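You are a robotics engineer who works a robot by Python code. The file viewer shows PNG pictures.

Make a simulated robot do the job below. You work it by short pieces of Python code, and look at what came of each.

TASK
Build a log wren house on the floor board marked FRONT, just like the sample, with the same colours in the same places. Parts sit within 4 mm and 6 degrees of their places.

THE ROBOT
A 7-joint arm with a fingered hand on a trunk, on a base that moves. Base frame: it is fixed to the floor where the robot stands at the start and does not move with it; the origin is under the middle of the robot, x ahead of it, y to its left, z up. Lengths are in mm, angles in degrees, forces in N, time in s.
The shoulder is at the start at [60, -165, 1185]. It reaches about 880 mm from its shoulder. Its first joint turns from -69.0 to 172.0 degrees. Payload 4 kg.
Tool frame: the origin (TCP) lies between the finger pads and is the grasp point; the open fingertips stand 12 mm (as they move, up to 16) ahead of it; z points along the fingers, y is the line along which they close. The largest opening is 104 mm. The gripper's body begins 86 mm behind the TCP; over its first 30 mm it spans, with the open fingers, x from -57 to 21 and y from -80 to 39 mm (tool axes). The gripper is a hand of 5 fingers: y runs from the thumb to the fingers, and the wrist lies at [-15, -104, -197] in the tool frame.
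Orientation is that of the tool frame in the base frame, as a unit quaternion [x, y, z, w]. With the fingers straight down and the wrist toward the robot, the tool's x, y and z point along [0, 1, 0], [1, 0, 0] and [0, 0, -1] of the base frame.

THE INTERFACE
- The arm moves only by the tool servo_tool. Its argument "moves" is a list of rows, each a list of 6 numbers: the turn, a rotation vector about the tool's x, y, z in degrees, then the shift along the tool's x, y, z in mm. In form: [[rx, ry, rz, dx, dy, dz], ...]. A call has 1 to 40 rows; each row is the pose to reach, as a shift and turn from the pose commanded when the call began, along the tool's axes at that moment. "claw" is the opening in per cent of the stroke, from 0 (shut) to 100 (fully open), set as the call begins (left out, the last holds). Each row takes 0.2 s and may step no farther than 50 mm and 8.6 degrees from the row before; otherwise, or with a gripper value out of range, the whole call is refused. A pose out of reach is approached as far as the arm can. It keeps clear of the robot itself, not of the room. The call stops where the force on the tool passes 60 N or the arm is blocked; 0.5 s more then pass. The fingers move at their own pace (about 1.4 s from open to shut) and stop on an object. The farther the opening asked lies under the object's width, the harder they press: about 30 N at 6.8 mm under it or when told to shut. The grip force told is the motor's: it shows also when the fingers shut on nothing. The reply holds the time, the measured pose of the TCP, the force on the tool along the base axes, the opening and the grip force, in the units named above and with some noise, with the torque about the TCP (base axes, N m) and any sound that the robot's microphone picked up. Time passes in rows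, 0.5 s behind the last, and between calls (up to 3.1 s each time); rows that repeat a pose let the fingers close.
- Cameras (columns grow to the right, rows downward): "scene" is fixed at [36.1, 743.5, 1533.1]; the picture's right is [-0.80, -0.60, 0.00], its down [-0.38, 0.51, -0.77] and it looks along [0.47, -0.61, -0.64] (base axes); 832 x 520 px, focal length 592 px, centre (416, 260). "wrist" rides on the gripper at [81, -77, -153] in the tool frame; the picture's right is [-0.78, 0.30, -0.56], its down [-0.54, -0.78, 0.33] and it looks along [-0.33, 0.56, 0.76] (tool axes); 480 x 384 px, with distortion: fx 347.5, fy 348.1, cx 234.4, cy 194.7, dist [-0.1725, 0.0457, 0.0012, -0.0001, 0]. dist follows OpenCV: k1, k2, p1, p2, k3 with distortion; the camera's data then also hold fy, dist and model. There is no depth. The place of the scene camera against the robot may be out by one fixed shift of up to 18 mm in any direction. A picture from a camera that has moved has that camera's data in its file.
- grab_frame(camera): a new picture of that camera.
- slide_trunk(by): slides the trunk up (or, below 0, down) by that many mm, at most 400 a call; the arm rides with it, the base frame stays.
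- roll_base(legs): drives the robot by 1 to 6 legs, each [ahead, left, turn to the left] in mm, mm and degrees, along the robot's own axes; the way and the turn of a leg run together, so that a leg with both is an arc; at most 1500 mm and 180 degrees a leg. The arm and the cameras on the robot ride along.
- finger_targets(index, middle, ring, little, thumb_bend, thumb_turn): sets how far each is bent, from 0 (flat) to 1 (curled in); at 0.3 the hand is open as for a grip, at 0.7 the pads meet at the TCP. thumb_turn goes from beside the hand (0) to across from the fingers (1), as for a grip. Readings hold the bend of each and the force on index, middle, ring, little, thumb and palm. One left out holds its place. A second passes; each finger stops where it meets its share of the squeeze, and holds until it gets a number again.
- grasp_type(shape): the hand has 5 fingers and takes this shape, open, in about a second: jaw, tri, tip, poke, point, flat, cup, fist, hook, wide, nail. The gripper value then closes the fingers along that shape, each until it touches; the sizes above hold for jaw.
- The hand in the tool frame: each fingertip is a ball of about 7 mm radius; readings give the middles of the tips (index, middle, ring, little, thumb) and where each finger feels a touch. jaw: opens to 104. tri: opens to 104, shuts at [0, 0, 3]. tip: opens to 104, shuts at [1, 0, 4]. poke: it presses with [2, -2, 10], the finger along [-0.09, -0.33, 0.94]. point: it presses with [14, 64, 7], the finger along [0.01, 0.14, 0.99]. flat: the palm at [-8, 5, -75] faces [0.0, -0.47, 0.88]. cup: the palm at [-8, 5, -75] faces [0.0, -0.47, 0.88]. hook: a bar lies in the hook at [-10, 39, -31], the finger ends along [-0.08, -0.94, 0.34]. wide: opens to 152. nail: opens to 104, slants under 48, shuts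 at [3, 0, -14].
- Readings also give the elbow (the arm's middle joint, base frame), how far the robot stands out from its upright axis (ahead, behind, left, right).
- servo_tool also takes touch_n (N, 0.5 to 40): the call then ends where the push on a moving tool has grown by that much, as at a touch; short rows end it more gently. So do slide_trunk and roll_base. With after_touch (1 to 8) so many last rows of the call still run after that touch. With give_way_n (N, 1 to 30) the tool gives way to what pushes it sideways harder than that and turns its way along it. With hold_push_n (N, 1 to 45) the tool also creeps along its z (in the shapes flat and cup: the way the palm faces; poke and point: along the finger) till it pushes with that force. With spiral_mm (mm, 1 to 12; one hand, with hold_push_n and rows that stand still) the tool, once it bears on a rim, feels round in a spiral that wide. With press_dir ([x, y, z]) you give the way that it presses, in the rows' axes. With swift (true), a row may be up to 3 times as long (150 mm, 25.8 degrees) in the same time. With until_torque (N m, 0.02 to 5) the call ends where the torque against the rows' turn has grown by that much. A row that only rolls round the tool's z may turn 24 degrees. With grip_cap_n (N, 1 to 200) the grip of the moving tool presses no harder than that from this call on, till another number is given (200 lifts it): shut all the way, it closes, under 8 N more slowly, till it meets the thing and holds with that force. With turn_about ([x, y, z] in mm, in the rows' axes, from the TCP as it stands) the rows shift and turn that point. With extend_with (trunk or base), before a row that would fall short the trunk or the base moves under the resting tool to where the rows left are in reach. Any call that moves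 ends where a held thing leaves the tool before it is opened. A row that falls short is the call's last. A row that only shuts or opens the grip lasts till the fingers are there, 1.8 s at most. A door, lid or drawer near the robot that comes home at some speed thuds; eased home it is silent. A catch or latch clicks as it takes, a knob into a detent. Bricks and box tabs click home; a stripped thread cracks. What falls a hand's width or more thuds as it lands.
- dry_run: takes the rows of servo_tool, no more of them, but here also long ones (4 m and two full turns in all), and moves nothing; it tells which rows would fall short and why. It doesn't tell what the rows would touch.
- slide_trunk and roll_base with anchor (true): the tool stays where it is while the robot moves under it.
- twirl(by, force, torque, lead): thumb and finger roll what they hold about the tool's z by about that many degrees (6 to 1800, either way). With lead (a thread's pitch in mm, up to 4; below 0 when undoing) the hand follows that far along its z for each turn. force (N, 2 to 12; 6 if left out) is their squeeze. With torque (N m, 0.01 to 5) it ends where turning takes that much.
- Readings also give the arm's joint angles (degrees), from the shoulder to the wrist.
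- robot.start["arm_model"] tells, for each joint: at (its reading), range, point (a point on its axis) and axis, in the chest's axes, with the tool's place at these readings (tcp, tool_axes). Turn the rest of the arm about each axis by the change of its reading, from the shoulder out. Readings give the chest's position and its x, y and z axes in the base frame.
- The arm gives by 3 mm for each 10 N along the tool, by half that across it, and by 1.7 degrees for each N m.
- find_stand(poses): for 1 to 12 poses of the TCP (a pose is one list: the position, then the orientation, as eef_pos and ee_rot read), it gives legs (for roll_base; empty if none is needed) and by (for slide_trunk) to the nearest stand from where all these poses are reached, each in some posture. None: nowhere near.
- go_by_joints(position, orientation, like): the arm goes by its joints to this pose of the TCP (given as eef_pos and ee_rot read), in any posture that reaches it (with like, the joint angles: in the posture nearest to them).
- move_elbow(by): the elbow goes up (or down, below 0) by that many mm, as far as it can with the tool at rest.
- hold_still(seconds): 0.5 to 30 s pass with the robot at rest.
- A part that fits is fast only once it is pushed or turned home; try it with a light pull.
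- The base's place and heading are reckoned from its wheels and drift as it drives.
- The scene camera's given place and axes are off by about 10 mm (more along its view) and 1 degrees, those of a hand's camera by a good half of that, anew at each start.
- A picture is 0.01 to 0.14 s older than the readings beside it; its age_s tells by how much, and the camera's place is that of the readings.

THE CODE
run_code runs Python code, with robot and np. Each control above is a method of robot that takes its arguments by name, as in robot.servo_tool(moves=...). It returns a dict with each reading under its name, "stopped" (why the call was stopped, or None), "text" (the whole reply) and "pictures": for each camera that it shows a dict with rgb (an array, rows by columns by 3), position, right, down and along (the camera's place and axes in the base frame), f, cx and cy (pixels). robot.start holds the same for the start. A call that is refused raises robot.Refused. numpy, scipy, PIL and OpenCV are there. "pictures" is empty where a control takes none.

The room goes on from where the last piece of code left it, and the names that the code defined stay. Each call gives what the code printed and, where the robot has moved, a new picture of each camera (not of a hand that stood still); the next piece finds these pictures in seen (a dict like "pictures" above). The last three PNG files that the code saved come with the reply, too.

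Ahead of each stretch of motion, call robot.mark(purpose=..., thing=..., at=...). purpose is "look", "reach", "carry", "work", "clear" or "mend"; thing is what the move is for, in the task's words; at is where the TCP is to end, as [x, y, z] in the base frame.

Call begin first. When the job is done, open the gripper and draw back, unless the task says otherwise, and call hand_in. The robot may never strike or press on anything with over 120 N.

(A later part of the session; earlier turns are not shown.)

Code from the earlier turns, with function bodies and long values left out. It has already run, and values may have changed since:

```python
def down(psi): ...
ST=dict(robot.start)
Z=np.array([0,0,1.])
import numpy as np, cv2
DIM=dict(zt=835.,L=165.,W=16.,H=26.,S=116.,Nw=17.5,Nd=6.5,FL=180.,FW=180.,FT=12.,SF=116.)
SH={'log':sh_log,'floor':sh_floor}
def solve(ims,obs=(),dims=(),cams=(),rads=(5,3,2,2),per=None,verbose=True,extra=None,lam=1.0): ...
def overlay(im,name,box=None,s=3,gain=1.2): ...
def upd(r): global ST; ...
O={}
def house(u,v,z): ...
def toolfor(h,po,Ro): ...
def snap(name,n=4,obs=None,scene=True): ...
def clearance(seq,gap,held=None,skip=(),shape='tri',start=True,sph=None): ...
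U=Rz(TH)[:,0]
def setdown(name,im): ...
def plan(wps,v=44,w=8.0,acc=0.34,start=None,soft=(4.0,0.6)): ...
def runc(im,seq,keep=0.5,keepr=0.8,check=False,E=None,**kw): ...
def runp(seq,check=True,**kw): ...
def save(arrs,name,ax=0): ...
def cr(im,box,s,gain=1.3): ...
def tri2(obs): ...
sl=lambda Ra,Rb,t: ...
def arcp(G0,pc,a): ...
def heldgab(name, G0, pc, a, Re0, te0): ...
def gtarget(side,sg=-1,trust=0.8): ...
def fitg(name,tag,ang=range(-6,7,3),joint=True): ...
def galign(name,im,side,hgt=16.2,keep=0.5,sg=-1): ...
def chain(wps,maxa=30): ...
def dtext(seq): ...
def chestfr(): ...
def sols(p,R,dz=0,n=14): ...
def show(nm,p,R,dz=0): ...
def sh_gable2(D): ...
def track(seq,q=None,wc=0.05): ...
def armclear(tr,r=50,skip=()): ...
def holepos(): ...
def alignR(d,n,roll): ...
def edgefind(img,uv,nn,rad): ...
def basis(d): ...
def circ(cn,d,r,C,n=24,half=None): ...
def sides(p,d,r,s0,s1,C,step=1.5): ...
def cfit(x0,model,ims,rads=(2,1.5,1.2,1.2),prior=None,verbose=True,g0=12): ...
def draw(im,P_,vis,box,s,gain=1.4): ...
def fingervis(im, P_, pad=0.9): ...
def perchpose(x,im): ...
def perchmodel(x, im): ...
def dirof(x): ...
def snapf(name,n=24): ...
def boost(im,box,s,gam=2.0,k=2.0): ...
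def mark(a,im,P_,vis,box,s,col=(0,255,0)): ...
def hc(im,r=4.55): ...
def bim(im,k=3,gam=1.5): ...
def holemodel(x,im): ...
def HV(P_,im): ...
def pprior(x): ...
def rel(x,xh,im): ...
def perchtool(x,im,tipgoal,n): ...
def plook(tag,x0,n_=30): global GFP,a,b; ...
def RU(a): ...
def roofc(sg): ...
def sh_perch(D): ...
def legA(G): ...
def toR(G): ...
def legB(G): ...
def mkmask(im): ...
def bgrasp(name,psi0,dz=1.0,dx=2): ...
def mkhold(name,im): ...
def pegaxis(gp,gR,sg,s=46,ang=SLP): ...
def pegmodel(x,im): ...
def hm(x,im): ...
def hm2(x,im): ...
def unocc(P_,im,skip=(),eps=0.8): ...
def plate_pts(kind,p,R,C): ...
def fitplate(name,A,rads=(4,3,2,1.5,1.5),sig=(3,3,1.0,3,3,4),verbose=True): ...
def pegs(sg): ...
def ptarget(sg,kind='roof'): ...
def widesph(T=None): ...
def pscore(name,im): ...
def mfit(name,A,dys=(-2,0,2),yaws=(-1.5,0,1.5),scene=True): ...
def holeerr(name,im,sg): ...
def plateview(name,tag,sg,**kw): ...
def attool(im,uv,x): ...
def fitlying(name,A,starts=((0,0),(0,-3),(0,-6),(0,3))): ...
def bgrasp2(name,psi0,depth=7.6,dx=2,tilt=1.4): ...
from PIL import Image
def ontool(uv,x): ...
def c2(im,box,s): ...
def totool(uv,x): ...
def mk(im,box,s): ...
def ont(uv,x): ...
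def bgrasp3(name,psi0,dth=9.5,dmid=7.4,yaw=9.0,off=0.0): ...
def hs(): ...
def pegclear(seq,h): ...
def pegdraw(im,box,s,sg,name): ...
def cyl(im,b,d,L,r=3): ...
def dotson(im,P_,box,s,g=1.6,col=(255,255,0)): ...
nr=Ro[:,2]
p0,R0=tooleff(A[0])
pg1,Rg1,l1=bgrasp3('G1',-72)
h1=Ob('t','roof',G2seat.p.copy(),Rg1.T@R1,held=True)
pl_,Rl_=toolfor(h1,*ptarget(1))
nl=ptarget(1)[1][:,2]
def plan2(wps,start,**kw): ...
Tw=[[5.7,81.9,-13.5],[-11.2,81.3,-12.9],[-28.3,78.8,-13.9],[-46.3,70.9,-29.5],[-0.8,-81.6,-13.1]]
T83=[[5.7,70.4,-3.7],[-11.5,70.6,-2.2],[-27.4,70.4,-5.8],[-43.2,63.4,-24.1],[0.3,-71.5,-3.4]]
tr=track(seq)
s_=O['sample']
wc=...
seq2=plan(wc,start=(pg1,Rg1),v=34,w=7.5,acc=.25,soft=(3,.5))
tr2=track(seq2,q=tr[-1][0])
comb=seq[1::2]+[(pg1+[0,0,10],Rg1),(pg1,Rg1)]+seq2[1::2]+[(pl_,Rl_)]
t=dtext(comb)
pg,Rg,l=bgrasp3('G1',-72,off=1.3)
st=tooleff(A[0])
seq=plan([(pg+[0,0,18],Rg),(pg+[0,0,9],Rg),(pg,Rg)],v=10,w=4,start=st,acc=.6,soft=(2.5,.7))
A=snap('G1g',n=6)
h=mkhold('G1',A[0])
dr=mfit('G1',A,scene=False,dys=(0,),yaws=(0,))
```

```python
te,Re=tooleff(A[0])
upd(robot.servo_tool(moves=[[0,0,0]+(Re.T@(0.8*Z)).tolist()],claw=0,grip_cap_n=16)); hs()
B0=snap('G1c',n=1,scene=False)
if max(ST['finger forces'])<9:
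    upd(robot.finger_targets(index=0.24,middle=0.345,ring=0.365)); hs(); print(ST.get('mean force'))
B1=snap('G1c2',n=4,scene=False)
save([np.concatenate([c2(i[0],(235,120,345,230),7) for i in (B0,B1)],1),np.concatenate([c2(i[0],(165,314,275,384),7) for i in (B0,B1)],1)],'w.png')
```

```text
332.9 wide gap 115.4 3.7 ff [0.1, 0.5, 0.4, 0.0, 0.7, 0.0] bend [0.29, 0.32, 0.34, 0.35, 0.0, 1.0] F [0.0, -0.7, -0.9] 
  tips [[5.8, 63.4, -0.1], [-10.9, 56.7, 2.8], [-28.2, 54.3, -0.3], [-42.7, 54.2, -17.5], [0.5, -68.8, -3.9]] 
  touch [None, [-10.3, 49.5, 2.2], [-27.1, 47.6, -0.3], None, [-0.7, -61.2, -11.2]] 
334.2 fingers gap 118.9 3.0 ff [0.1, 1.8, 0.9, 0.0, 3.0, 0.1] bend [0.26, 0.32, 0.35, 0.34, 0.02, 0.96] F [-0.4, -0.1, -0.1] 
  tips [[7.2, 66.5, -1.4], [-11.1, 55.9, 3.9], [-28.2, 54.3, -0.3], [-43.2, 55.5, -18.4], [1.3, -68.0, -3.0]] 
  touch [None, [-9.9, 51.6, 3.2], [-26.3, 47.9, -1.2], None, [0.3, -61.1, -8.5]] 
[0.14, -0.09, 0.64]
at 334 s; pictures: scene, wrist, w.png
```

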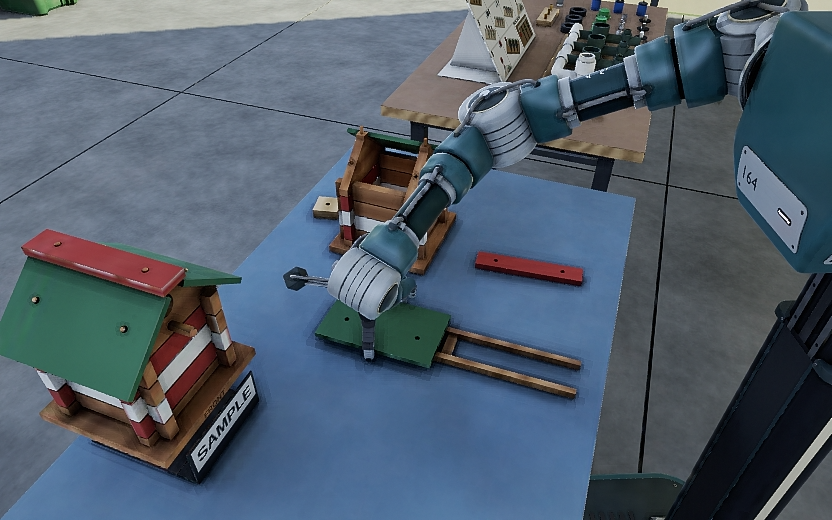

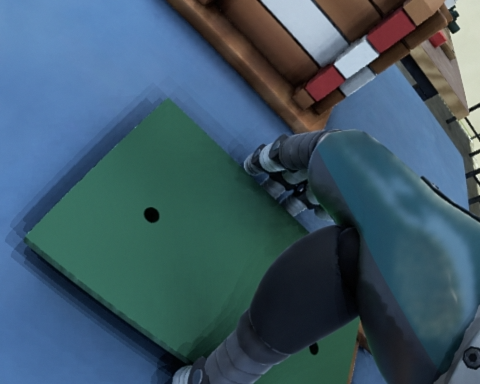

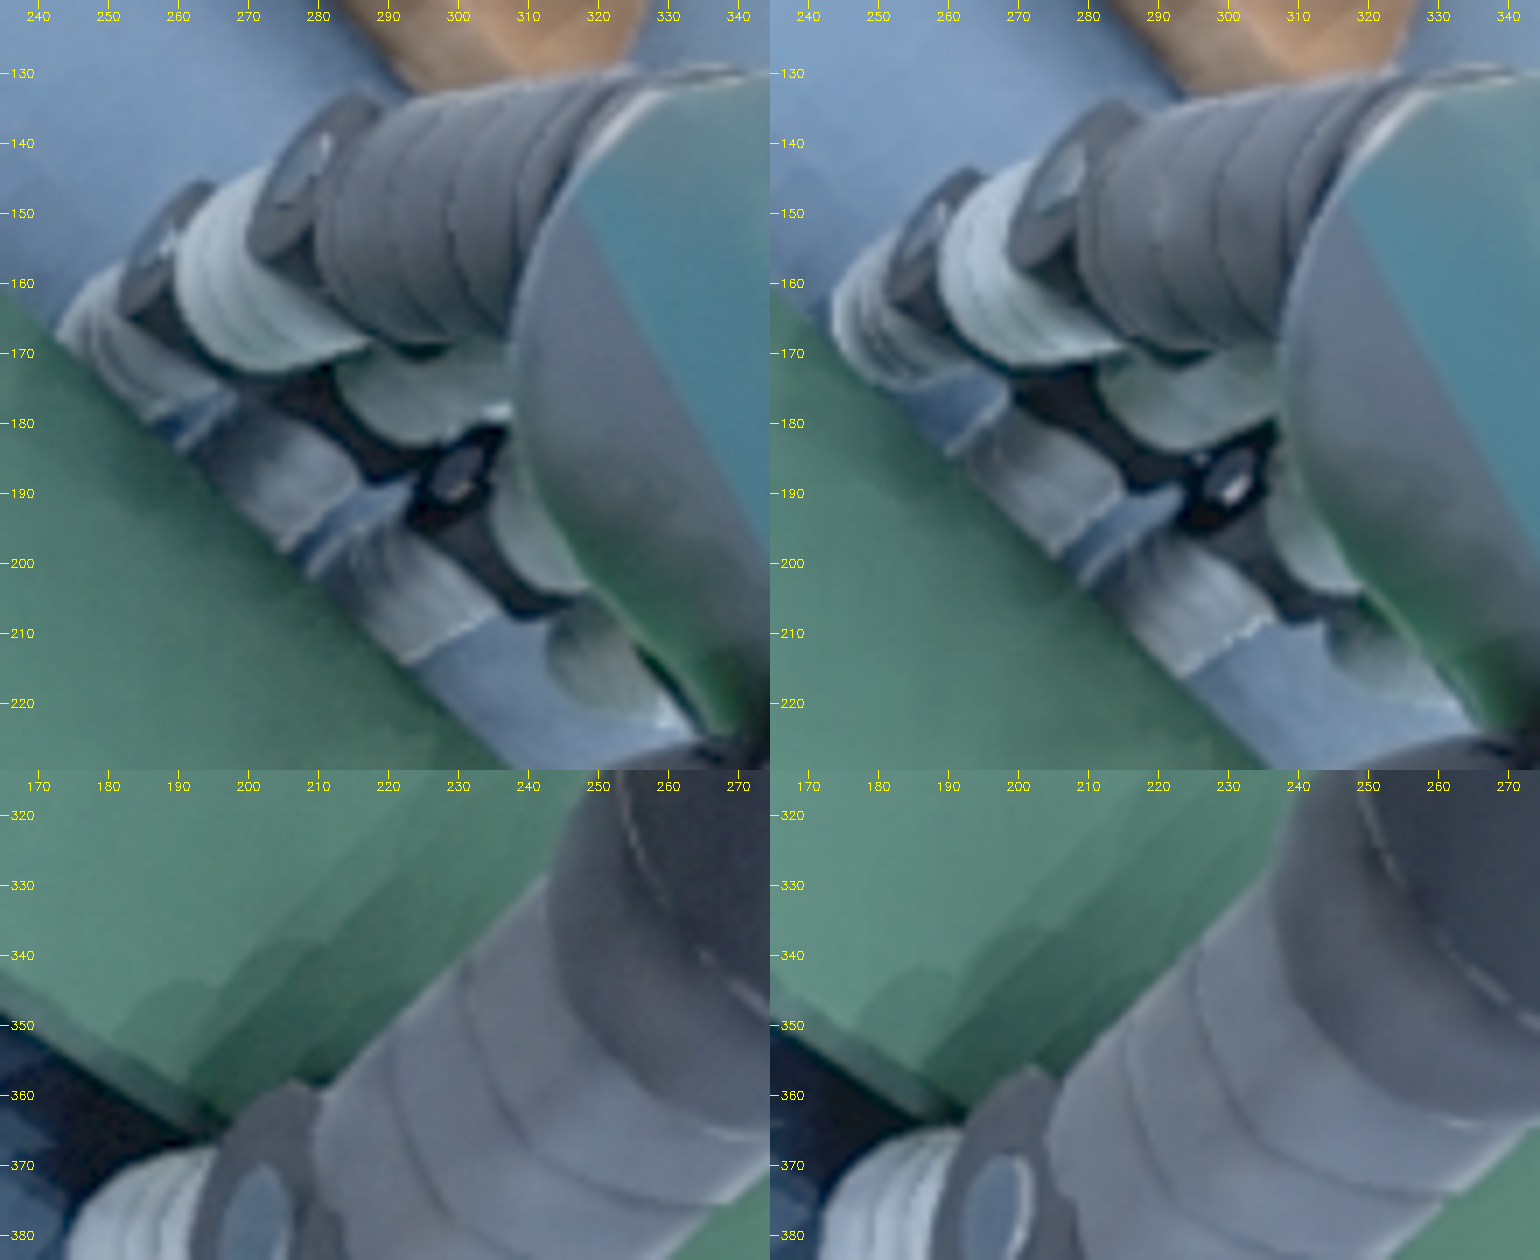

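```python
upd(robot.finger_targets(middle=0.345,ring=0.368)); hs(); print(ST.get('mean force'))
A=snap('G1c3',n=6); h=O['G1']; h.p=h.p+[0,-2.5,.8]; solve(A,[],rads=(3,2),per=(0.8,0.002),verbose=False); dr=mfit('G1',A,scene=False)
save([dr(A[0],(0,0,480,384),2.5)],'w.png')
```

```text
335.1 fingers gap 120.0 7.7 ff [0.0, 5.2, 3.1, 0.1, 7.5, 0.0] bend [0.26, 0.34, 0.37, 0.34, 0.0, 0.96] F [-0.5, -0.3, 0.3] 
  tips [[7.2, 66.5, -1.4], [-10.3, 52.9, 3.6], [-28.0, 51.6, 0.1], [-43.2, 55.5, -18.4], [1.0, -69.1, -3.9]] 
  touch [None, [-10.4, 47.8, 4.1], [-26.8, 45.6, 1.1], None, [1.4, -62.8, -10.3]] 
[0.39, -0.17, 0.65]
wrist only [65. 82.] [-8.64 -7.54 -8.37] [ 3.91 -0.36  9.81]
fit [-0.01  0.03  0.05 -0.03  0.03 -0.01] sd [0.04 0.09 0.13 0.15 0.11 0.08] n [72] rms 0.2
  joint [64. 82.] [-8.65 -7.51 -8.32] [ 3.89 -0.34  9.8 ]
at 335 s; pictures: scene, wrist, w.png
```

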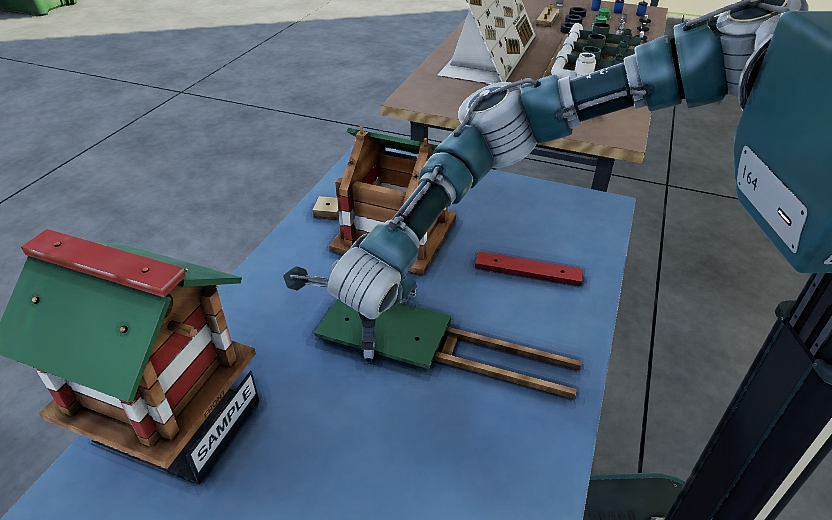

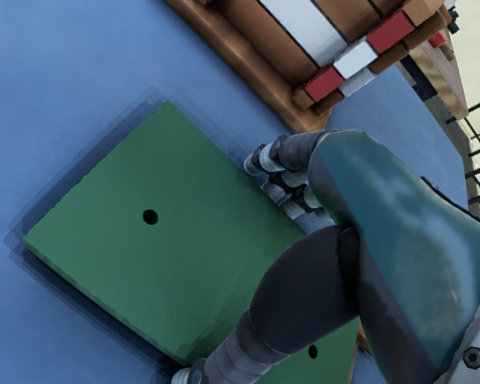

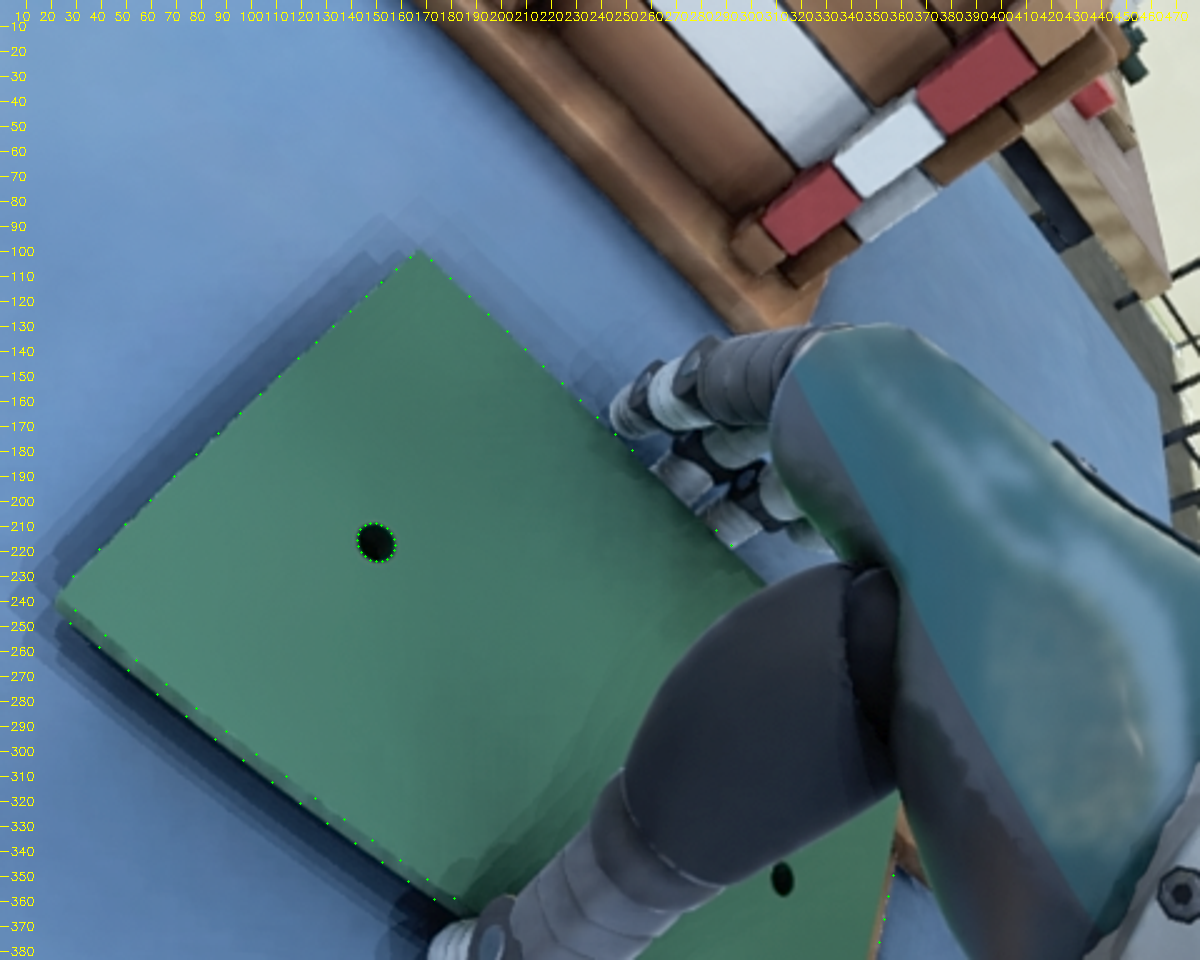

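```python
h=O['G1']; po,Ro=ptarget(1); pt,Rt=toolfor(h,po,Ro); nl=Ro[:,2]; p0,R0=tooleff(A[0])
wc=[(p0+20*Z,R0),(p0+[0,0,60]-10*U,R0),(house(-95,238,105),down(-35)),(house(-110,228,130),down(15)),(house(-70,205,190),down(70)),(house(-10,150,235),sl(down(115),Rt,.6)),(pt+70*nl,Rt),(pt+35*nl,Rt),(pt+16*nl,Rt)]
seq=[(p0+1.5*Z,R0),(p0+4.5*Z,R0)]+plan(wc,start=(p0+4.5*Z,R0),v=34,w=7.2,acc=.25,soft=(3,.5)); print(len(seq))
cl=clearance(seq,110,held=h,sph=widesph()); print(cl); pc_=pegclear(seq,h); print(pc_)
assert min(v[0] for k,v in cl.items() if k!='table')>8 and pc_[:-4].min()>20
robot.mark(purpose='carry',thing='second roof board',at=pt.tolist())
runp(seq); hs()
A,dr=plateview('G1','p',1); save([dr(A[0],(0,0,480,384),2.5)],'w.png'); save([dr(A[1],(280,70,500,280),5)],'s.png')
```

```text
36
{'table': (3.9, np.float64(0.2), 4), 'GB': (11.5, np.float64(36.0), 47), 'GF': (11.7, np.float64(36.0), 95), 'G2': (19.9, np.float64(36.0), 16)}
[211. 208. 200. 188. 173. 164. 156. 148. 138. 127. 115. 102.  90.  80.  71.  67.  67.  66.  63.  55.  45.  39.  47.  62.  75.  78.  80.  85.  91.  89.  66.
  40.  23.  13.   7.   3.]
  ran 36 rows; exec err uvz [ 1.4 -0.   1.5] [ 0.07 -0.34 -0.26] F [-0.1, -0.1, -1.3] q [ 100.   51. -114.   80.  106.  -77.  -50.] 
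342.6 fingers gap 120.1 7.4 ff [0.0, 4.7, 3.1, 0.1, 7.4, 0.0] bend [0.26, 0.35, 0.37, 0.34, 0.0, 0.96] F [-0.1, -0.1, -1.3] 
  tips [[7.2, 66.5, -1.4], [-10.3, 52.9, 3.6], [-26.9, 50.1, 0.6], [-43.2, 55.5, -18.4], [1.0, -69.1, -3.9]] 
  touch [None, [-10.6, 48.6, 4.5], [-27.3, 45.1, 1.4], None, [1.0, -62.8, -10.0]] 
wrist only [70. 81.] [-8.63 -7.85 -7.04] [4.08 2.8  9.98]
fit [ 0.03 -0.01  0.03 -0.    0.08 -0.01] sd [0.04 0.09 0.13 0.11 0.09 0.07] n [75] rms 0.12
  joint [70. 81.] [-8.61 -7.86 -7.  ] [4.09 2.88 9.96]
rms {'wG1p': (0.31, 47), 'sG1p': (0.21, 56)}
holes-pegs (wrist) [[-0.06, -0.85, 19.19], [0.11, -1.44, 13.0]]
fit [-0.02  0.09  0.13 -0.08 -0.05 -0.  ] sd [0.04 0.08 0.11 0.1  0.08 0.07] n [70, 63] rms 0.18
holes-pegs (both)  [[-0.05, -0.75, 19.01], [0.12, -1.32, 12.89]] floor [639.55  33.73] 16.29 dp [-0.45 -0.41 -0.17]
E G1p [ 1.43  0.07  0.57 -0.02 -0.1  -0.41  2.23  0.06  0.6 ]
at 343 s; pictures: scene, wrist, w.png, s.png
```

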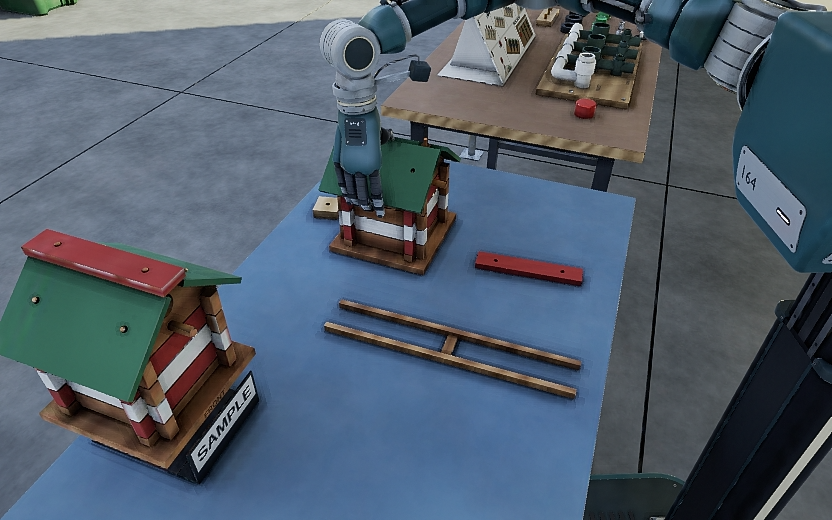

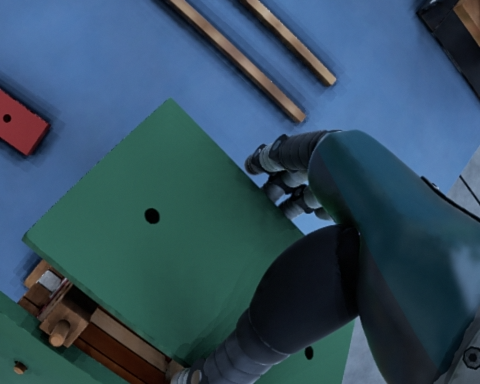

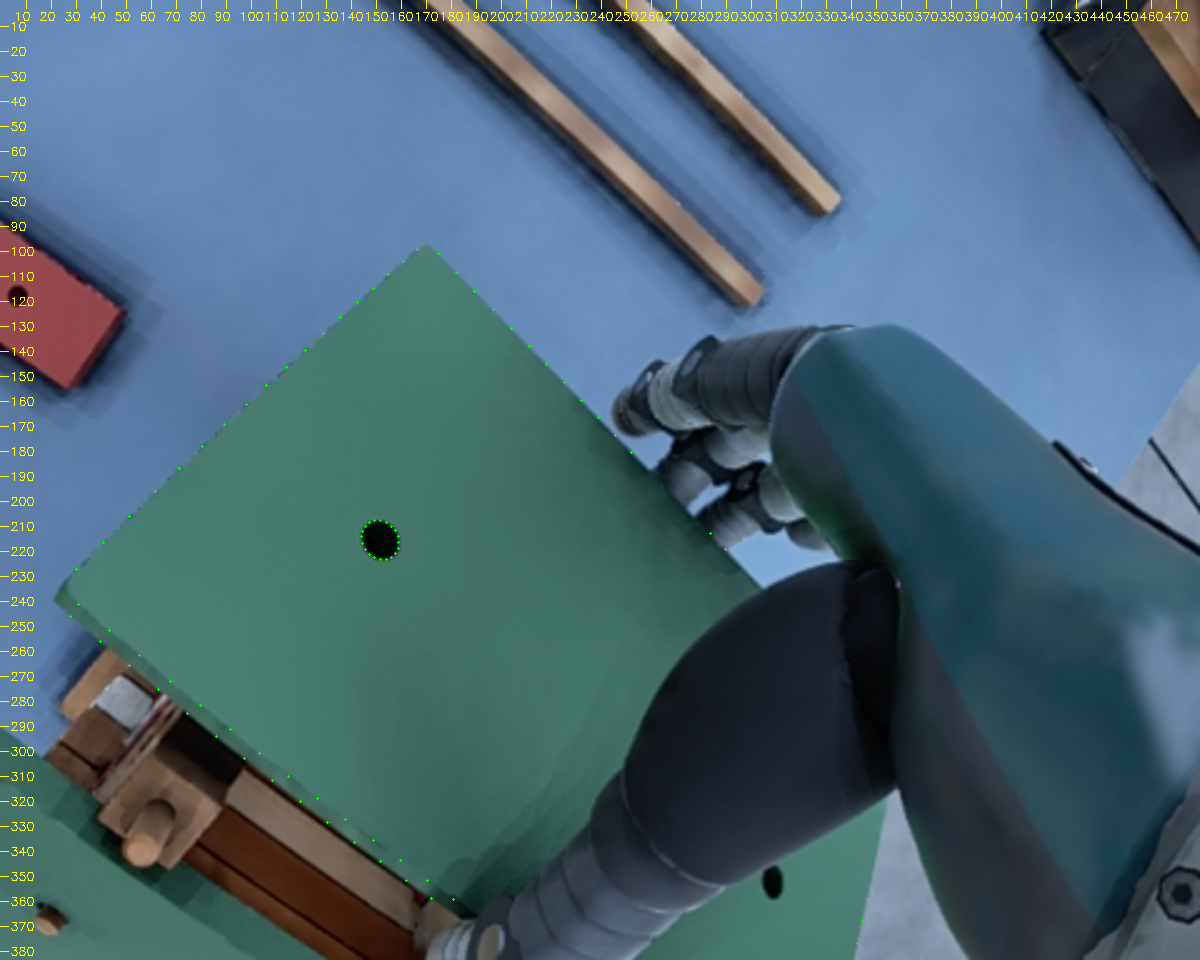

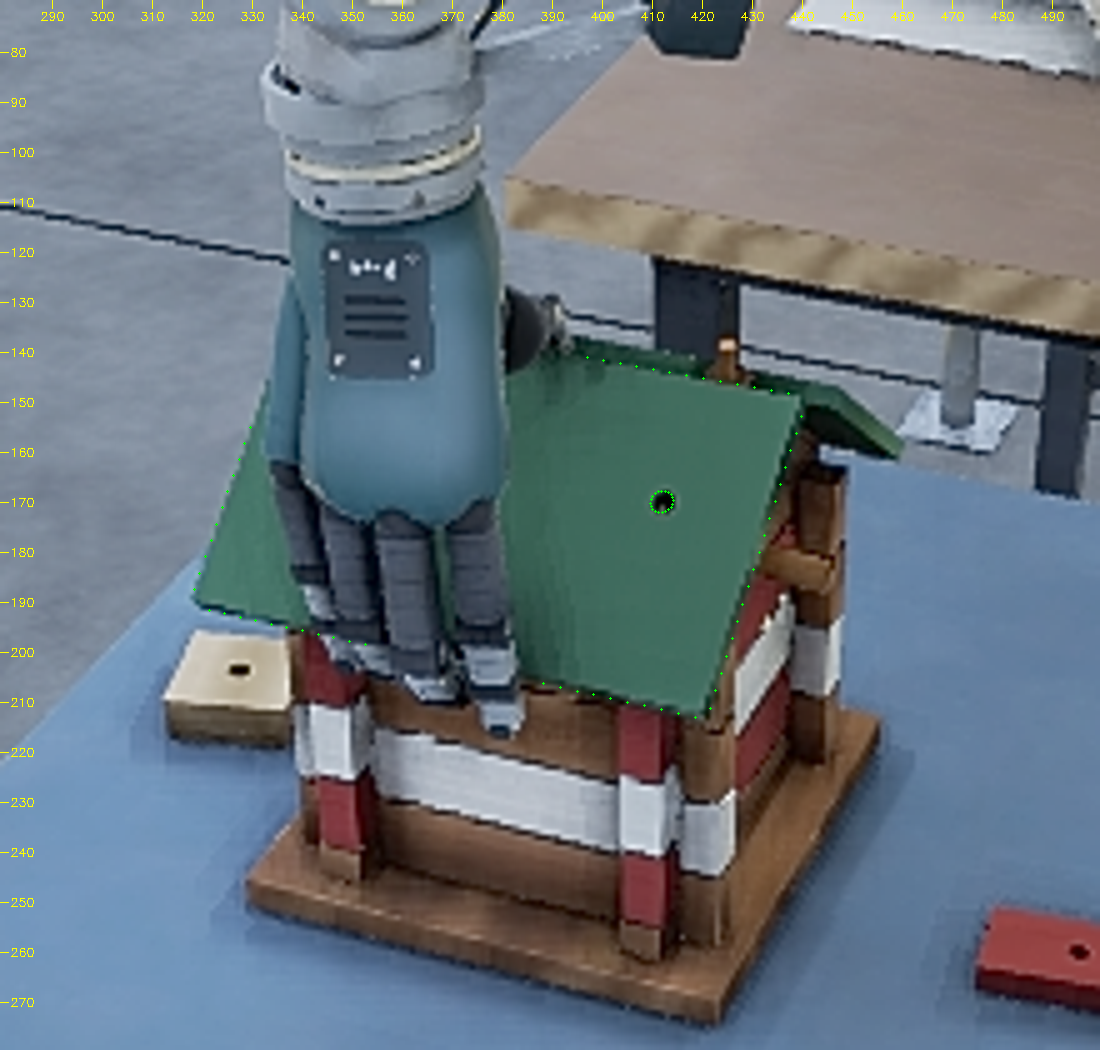

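```python
h=O['G1']; po,Ro=ptarget(1); pt,Rt=toolfor(h,po,Ro); nl=Ro[:,2]; te,Re=tooleff(A[0])
runc(A[0],[(pt+15.2*nl,sl(Re,Rt,.65)),(pt+13.3*nl,Rt)],keep=.7,check=True); hs()
A,dr=plateview('G1','q',1,dys=(0,),yaws=(0,))
b,d=pegs(0)[0]; b2,d2=pegs(-1)[0]; box=(0,270,110,384); P_=np.vstack([cyl(A[0],b,d,13),cyl(A[0],b2,d2,11)])
overlay(A[0],'/tmp/o.bmp',box,8); save([dotson(A[0],P_,box,8),np.array(Image.open('/tmp/o.bmp').convert('RGB'))],'w.png',ax=1)
save([cr(A[1],(385,130,465,200),13,1.8),pegdraw(A[1],(385,130,465,200),13,1,'G1')],'s.png',ax=1)
```

```text
ran 2 F [-0.7, 0.2, -0.2] M [-0.01, 0.0, 0.01] 
343.5 fingers gap 120.1 8.0 ff [0.1, 4.7, 3.1, 0.1, 7.3, 0.0] bend [0.26, 0.35, 0.37, 0.34, 0.0, 0.96] F [-0.7, 0.2, -0.2] 
  tips [[7.2, 66.5, -1.4], [-10.3, 52.9, 3.6], [-26.9, 50.1, 0.6], [-43.2, 55.5, -18.4], [1.0, -69.1, -3.9]] 
  touch [None, [-10.2, 48.5, 3.7], [-26.5, 45.0, 1.6], None, [1.6, -63.2, -10.5]] 
wrist only [68. 81.] [-8.61 -7.85 -6.93] [ 4.05  2.86 10.  ]
fit [ 0.    0.04 -0.01  0.01  0.01 -0.04] sd [0.04 0.09 0.13 0.11 0.09 0.07] n [73] rms 0.14
  joint [67. 81.] [-8.61 -7.8  -6.94] [4.05 2.87 9.95]
rms {'wG1q': (0.34, 50), 'sG1q': (0.22, 54)}
holes-pegs (wrist) [[-0.93, 0.97, 12.25], [-0.57, 0.94, 12.17]]
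fit [-0.   -0.06 -0.06  0.04  0.04  0.01] sd [0.04 0.08 0.11 0.1  0.08 0.07] n [74, 64] rms 0.15
holes-pegs (both)  [[-0.93, 0.91, 12.35], [-0.57, 0.87, 12.19]] floor [639.79  33.89] 16.28 dp [-0.25 -0.55 -0.13]
E G1q [ 0.77  0.28 -1.21 -0.28 -0.07 -0.31  1.39 -0.12 -1.18]
at 343 s; pictures: scene, wrist, w.png
```

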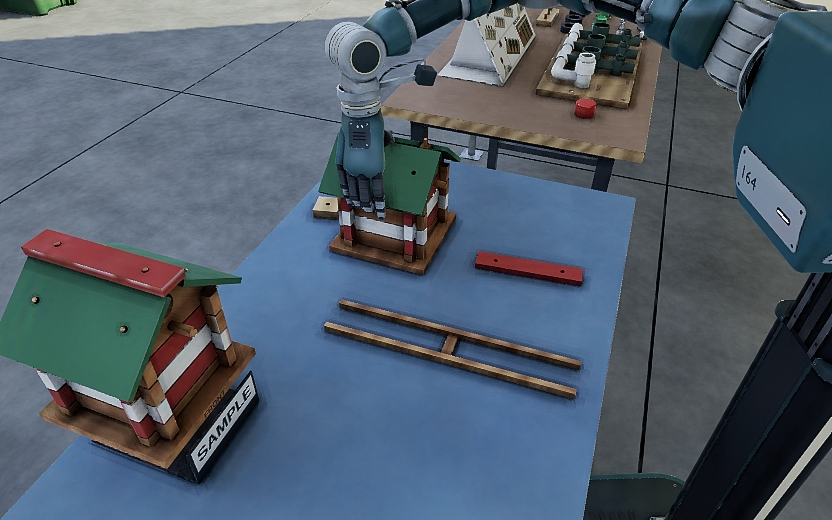

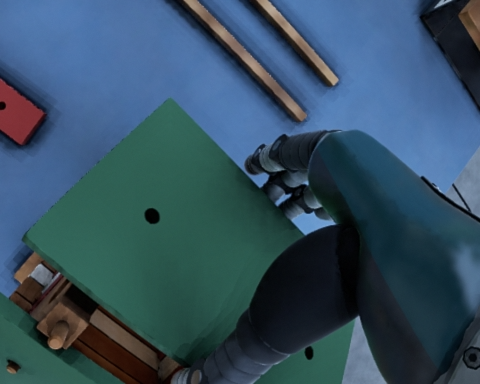

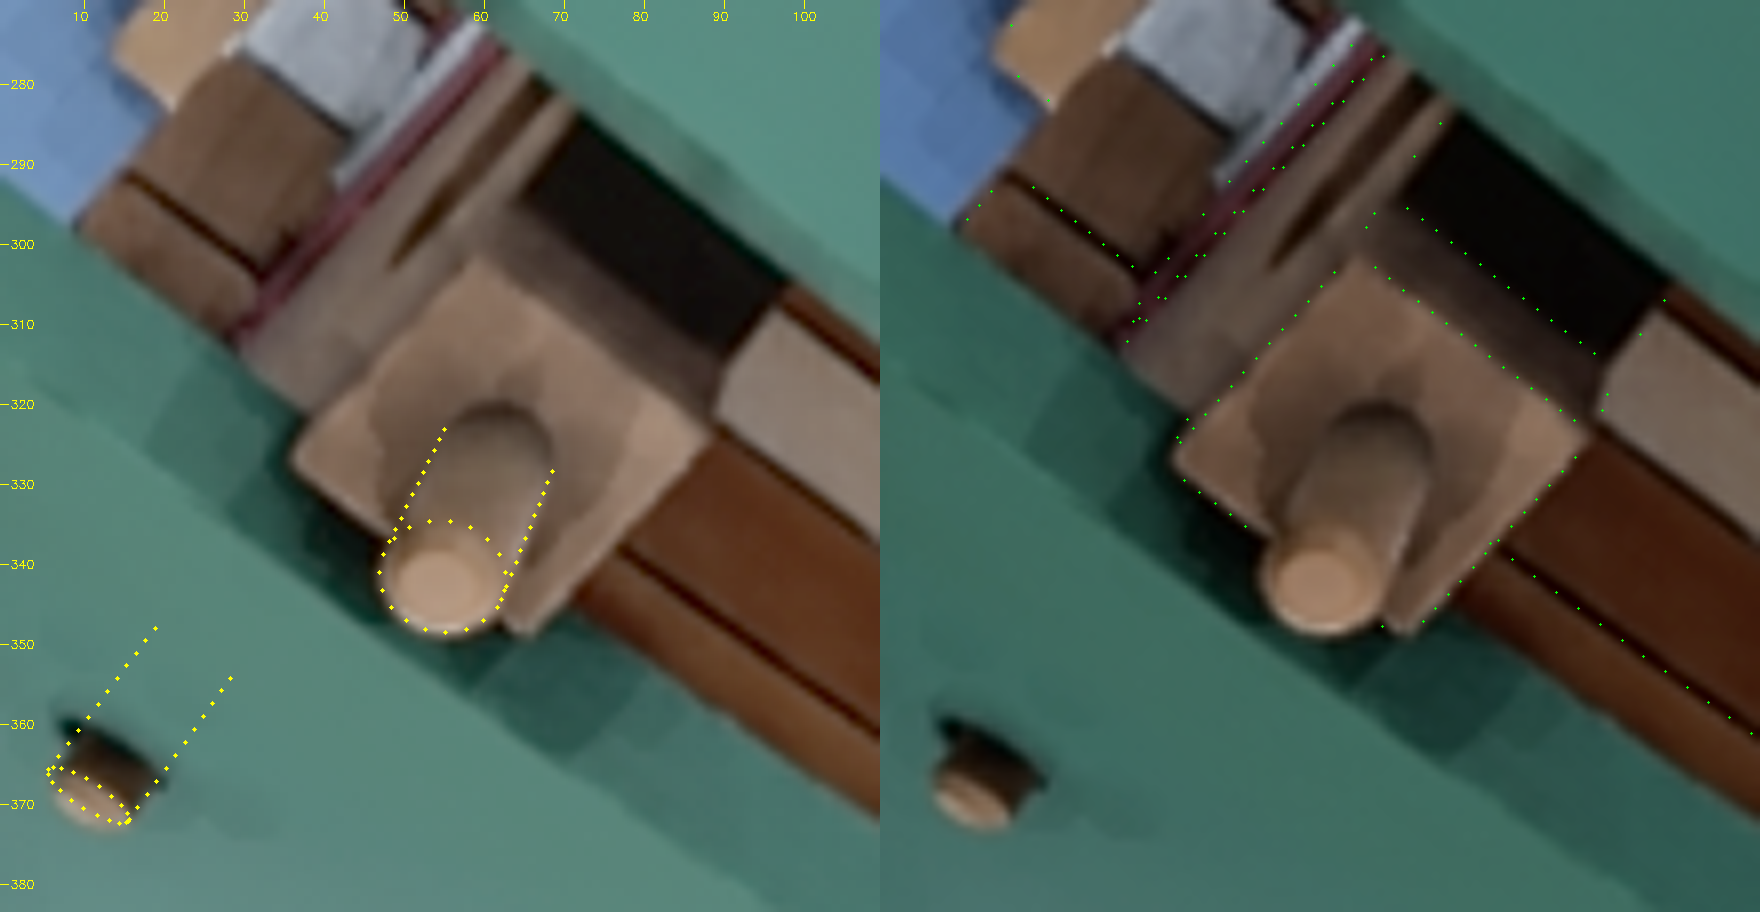

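```python
h=O['G1']; po,Ro=ptarget(1); pt,Rt=toolfor(h,po,Ro); nl=Ro[:,2]
runc(A[0],[(pt+x*nl,Rt) for x in (12.0,10.8,9.2,7,4.5,2.3,0.8,0.0)],keep=.6,touch_n=3); hs()
A,dr=plateview('G1','d',1,dys=(0,),yaws=(0,))
save([dr(A[0],(0,0,480,384),2.5,1.6)],'w.png'); save([cr(A[1],(305,110,475,280),6,1.4)],'s.png')
```

```text
ran 8 F [0.5, -0.2, -0.5] M [-0.05, -0.01, -0.02] 
345.3 fingers gap 120.1 7.8 ff [0.0, 4.7, 3.0, 0.0, 7.6, 0.0] bend [0.26, 0.35, 0.37, 0.34, 0.0, 0.96] F [0.5, -0.2, -0.5] 
  tips [[7.2, 66.5, -1.4], [-10.3, 52.9, 3.6], [-26.9, 50.1, 0.6], [-43.2, 55.5, -18.4], [1.0, -69.1, -3.9]] 
  touch [None, [-10.7, 46.9, 3.9], [-26.8, 45.0, 1.8], None, [1.3, -63.0, -10.3]] 
wrist only [44. 61.] [-8.49 -7.71 -6.84] [3.98 2.31 9.95]
fit [ 0.03 -0.03 -0.16  0.18  0.1   0.02] sd [0.05 0.1  0.18 0.16 0.13 0.08] n [56] rms 0.15
  joint [47. 62.] [-8.46 -7.74 -7.  ] [4.17 2.4  9.97]
rms {'wG1d': (0.3, 54), 'sG1d': (0.22, 53)}
holes-pegs (wrist) [[0.09, 0.07, 0.98], [0.45, -0.29, 1.56]]
fit [ 0.07  0.1   0.23 -0.19 -0.17  0.03] sd [0.06 0.09 0.17 0.15 0.14 0.07] n [50, 53] rms 0.15
holes-pegs (both)  [[0.03, 0.23, 0.59], [0.38, -0.19, 1.43]] floor [639.6   34.42] 16.55 dp [0.07 1.28 0.16]
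E G1d [ 0.84  1.47  0.28 -0.18  0.08 -0.21 -0.56  2.53  0.08]
at 345 s; pictures: scene, wrist, w.png, s.png
```

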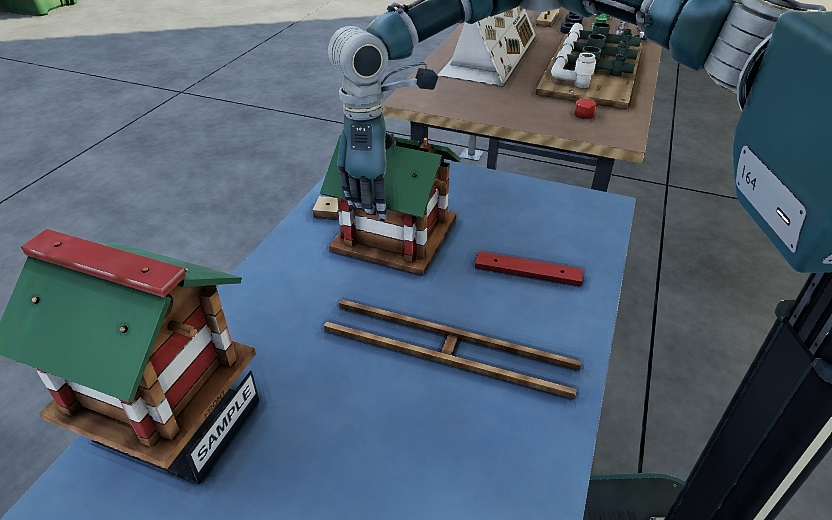

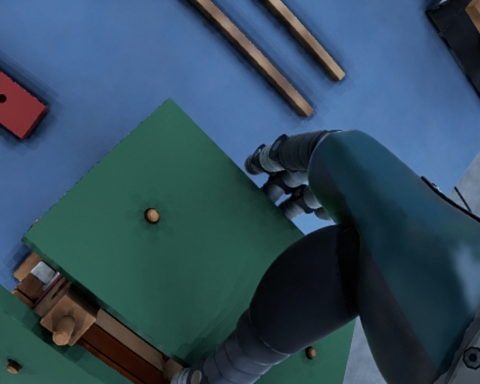

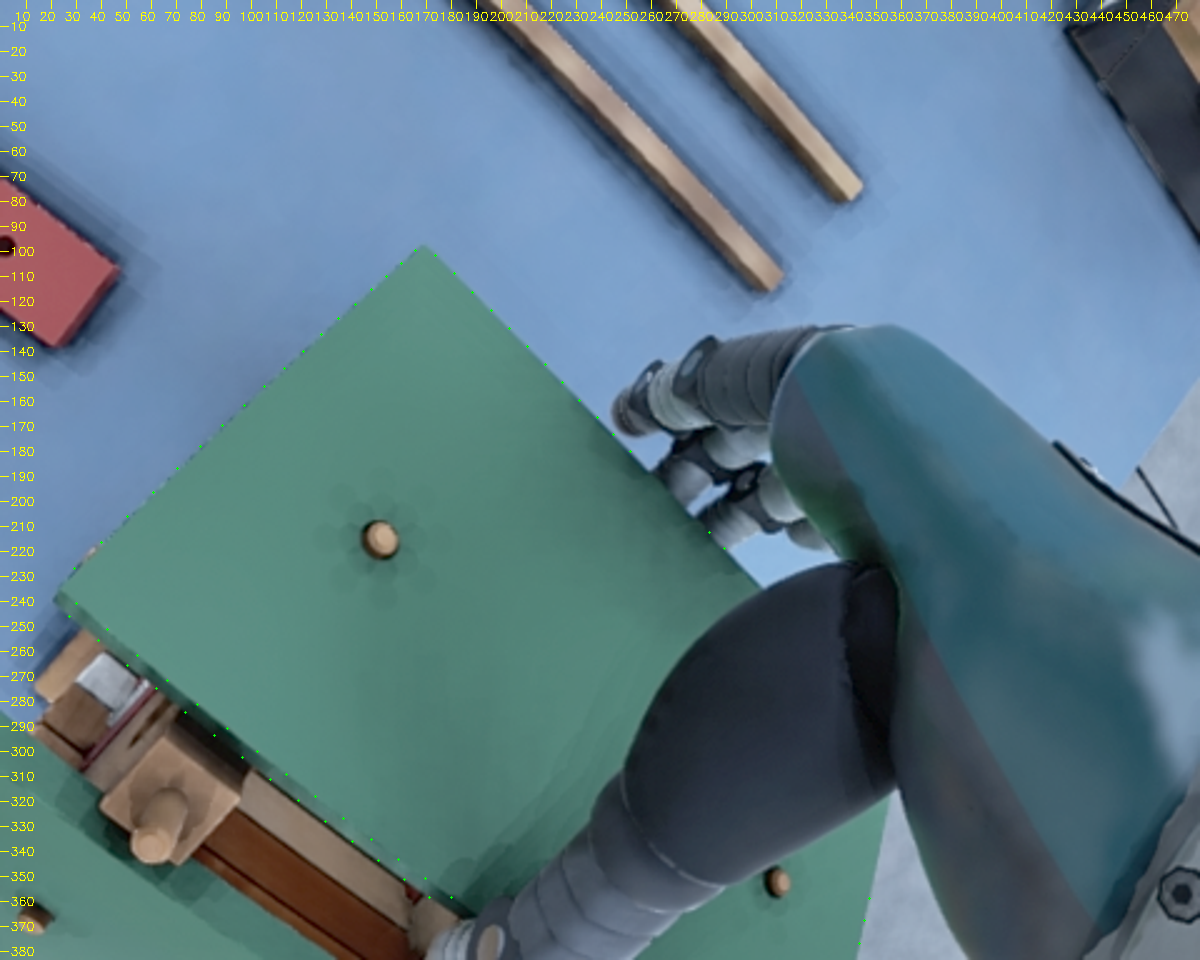

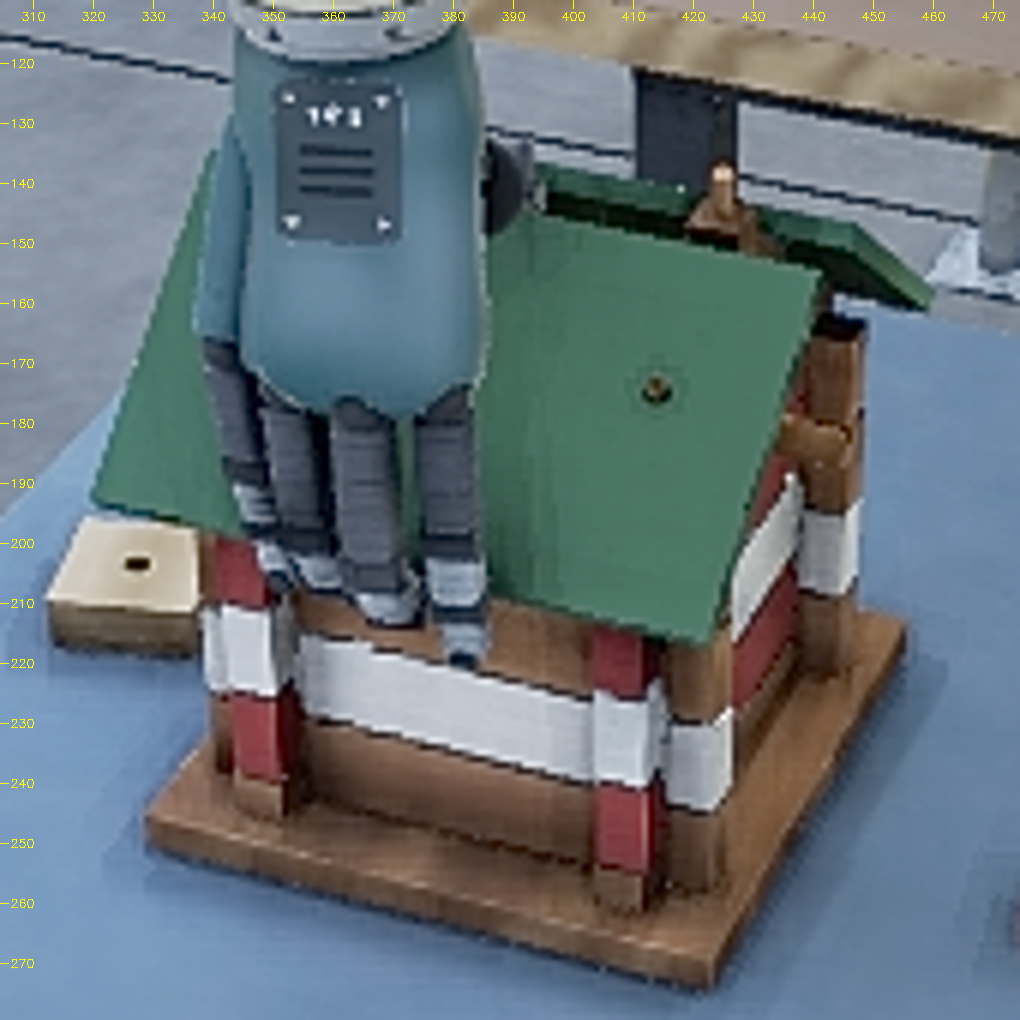

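```python
te,Re=tooleff(A[0]); T0=np.array(ST['fingertips'])
for t in (0,.3,.6,1): print(t,clearance([(te,Re),(te,Re)],110,sph=widesph(T0*(1-t)+np.array(Tw)*t),start=False))
print([k for k in O], O['cap'].pose()[0] if 'cap' in O else '')
robot.mark(purpose='clear',thing='second roof board',at=(te+60*nl).tolist())
upd(robot.grasp_type(shape='wide')); hs()
A,dr=plateview('G1','r',1,dys=(0,),yaws=(0,)); o=setdown('G1',A[0]); o.fit=False
save([dr(A[0],(0,0,480,384),2.5,1.6)],'w.png'); save([cr(A[1],(305,110,475,280),6,1.4)],'s.png')
```

```text
0 {'G2': (7.5, np.float64(0.2), 16), 'GF': (21.9, np.float64(0.2), 0), 'B5': (27.4, np.float64(0.2), 4), 'R3': (30.8, np.float64(0.2), 0)}
0.3 {'G2': (7.9, np.float64(0.2), 16), 'GF': (27.8, np.float64(0.2), 0), 'R3': (35.2, np.float64(0.2), 0), 'GB': (36.4, np.float64(0.2), 8)}
0.6 {'G2': (9.4, np.float64(0.2), 16), 'GF': (33.6, np.float64(0.2), 4), 'GB': (37.6, np.float64(0.2), 8), 'R3': (39.9, np.float64(0.2), 0)}
1 {'G2': (11.4, np.float64(0.2), 16), 'GB': (38.5, np.float64(0.2), 18), 'GF': (39.1, np.float64(0.2), 18), 'R3': (46.5, np.float64(0.2), 0)}
['W1', 'B1', 'B2', 'R1', 'W2', 'B3', 'B4', 'R2', 'R3', 'B5', 'W3', 'B6', 'W4', 'R4', 'floor', 'G1', 'G2', 'cap', 'GF', 'sample', 'holder', 'GB', 'perch'] [380.64 -30.56 831.04]
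346.2 wide gap 126.1 0.0 ff [0.0, 0.0, 0.0, 0.0, 0.0, 0.0] bend [0.23, 0.3, 0.32, 0.29, 0.02, 1.0] F [-0.2, 0.4, -1.2] 
  tips [[7.2, 71.0, -4.2], [-11.0, 59.1, 2.9], [-27.9, 57.9, 0.5], [-42.1, 57.8, -20.5], [3.0, -76.6, -6.4]] 
  touch None 
wrist only [27. 74.] [-8.56 -9.78 -8.74] [6.88 4.49 9.73]
fit [ 0.02 -0.29 -0.84  0.49  0.14  0.03] sd [0.05 0.13 0.24 0.21 0.15 0.09] n [38] rms 0.23
  joint [31. 76.] [ -8.54 -10.07  -9.58] [7.38 4.59 9.77]
rms {'wG1r': (0.29, 53), 'sG1r': (0.23, 53)}
holes-pegs (wrist) [[0.52, -2.86, 6.09], [0.81, -3.05, 2.59]]
fit [-0.02  0.17  0.55 -0.5  -0.15  0.03] sd [0.05 0.13 0.21 0.2  0.15 0.09] n [38, 39] rms 0.24
holes-pegs (both)  [[0.53, -2.58, 5.38], [0.82, -2.78, 2.02]] floor [639.55  34.58] 16.63 dp [0.13 1.32 0.14]
E G1r [ 0.91  0.82  0.04 -0.16  0.03 -0.14 -0.55  1.93 -0.19]
at 347 s; pictures: scene, wrist, w.png, s.png
```

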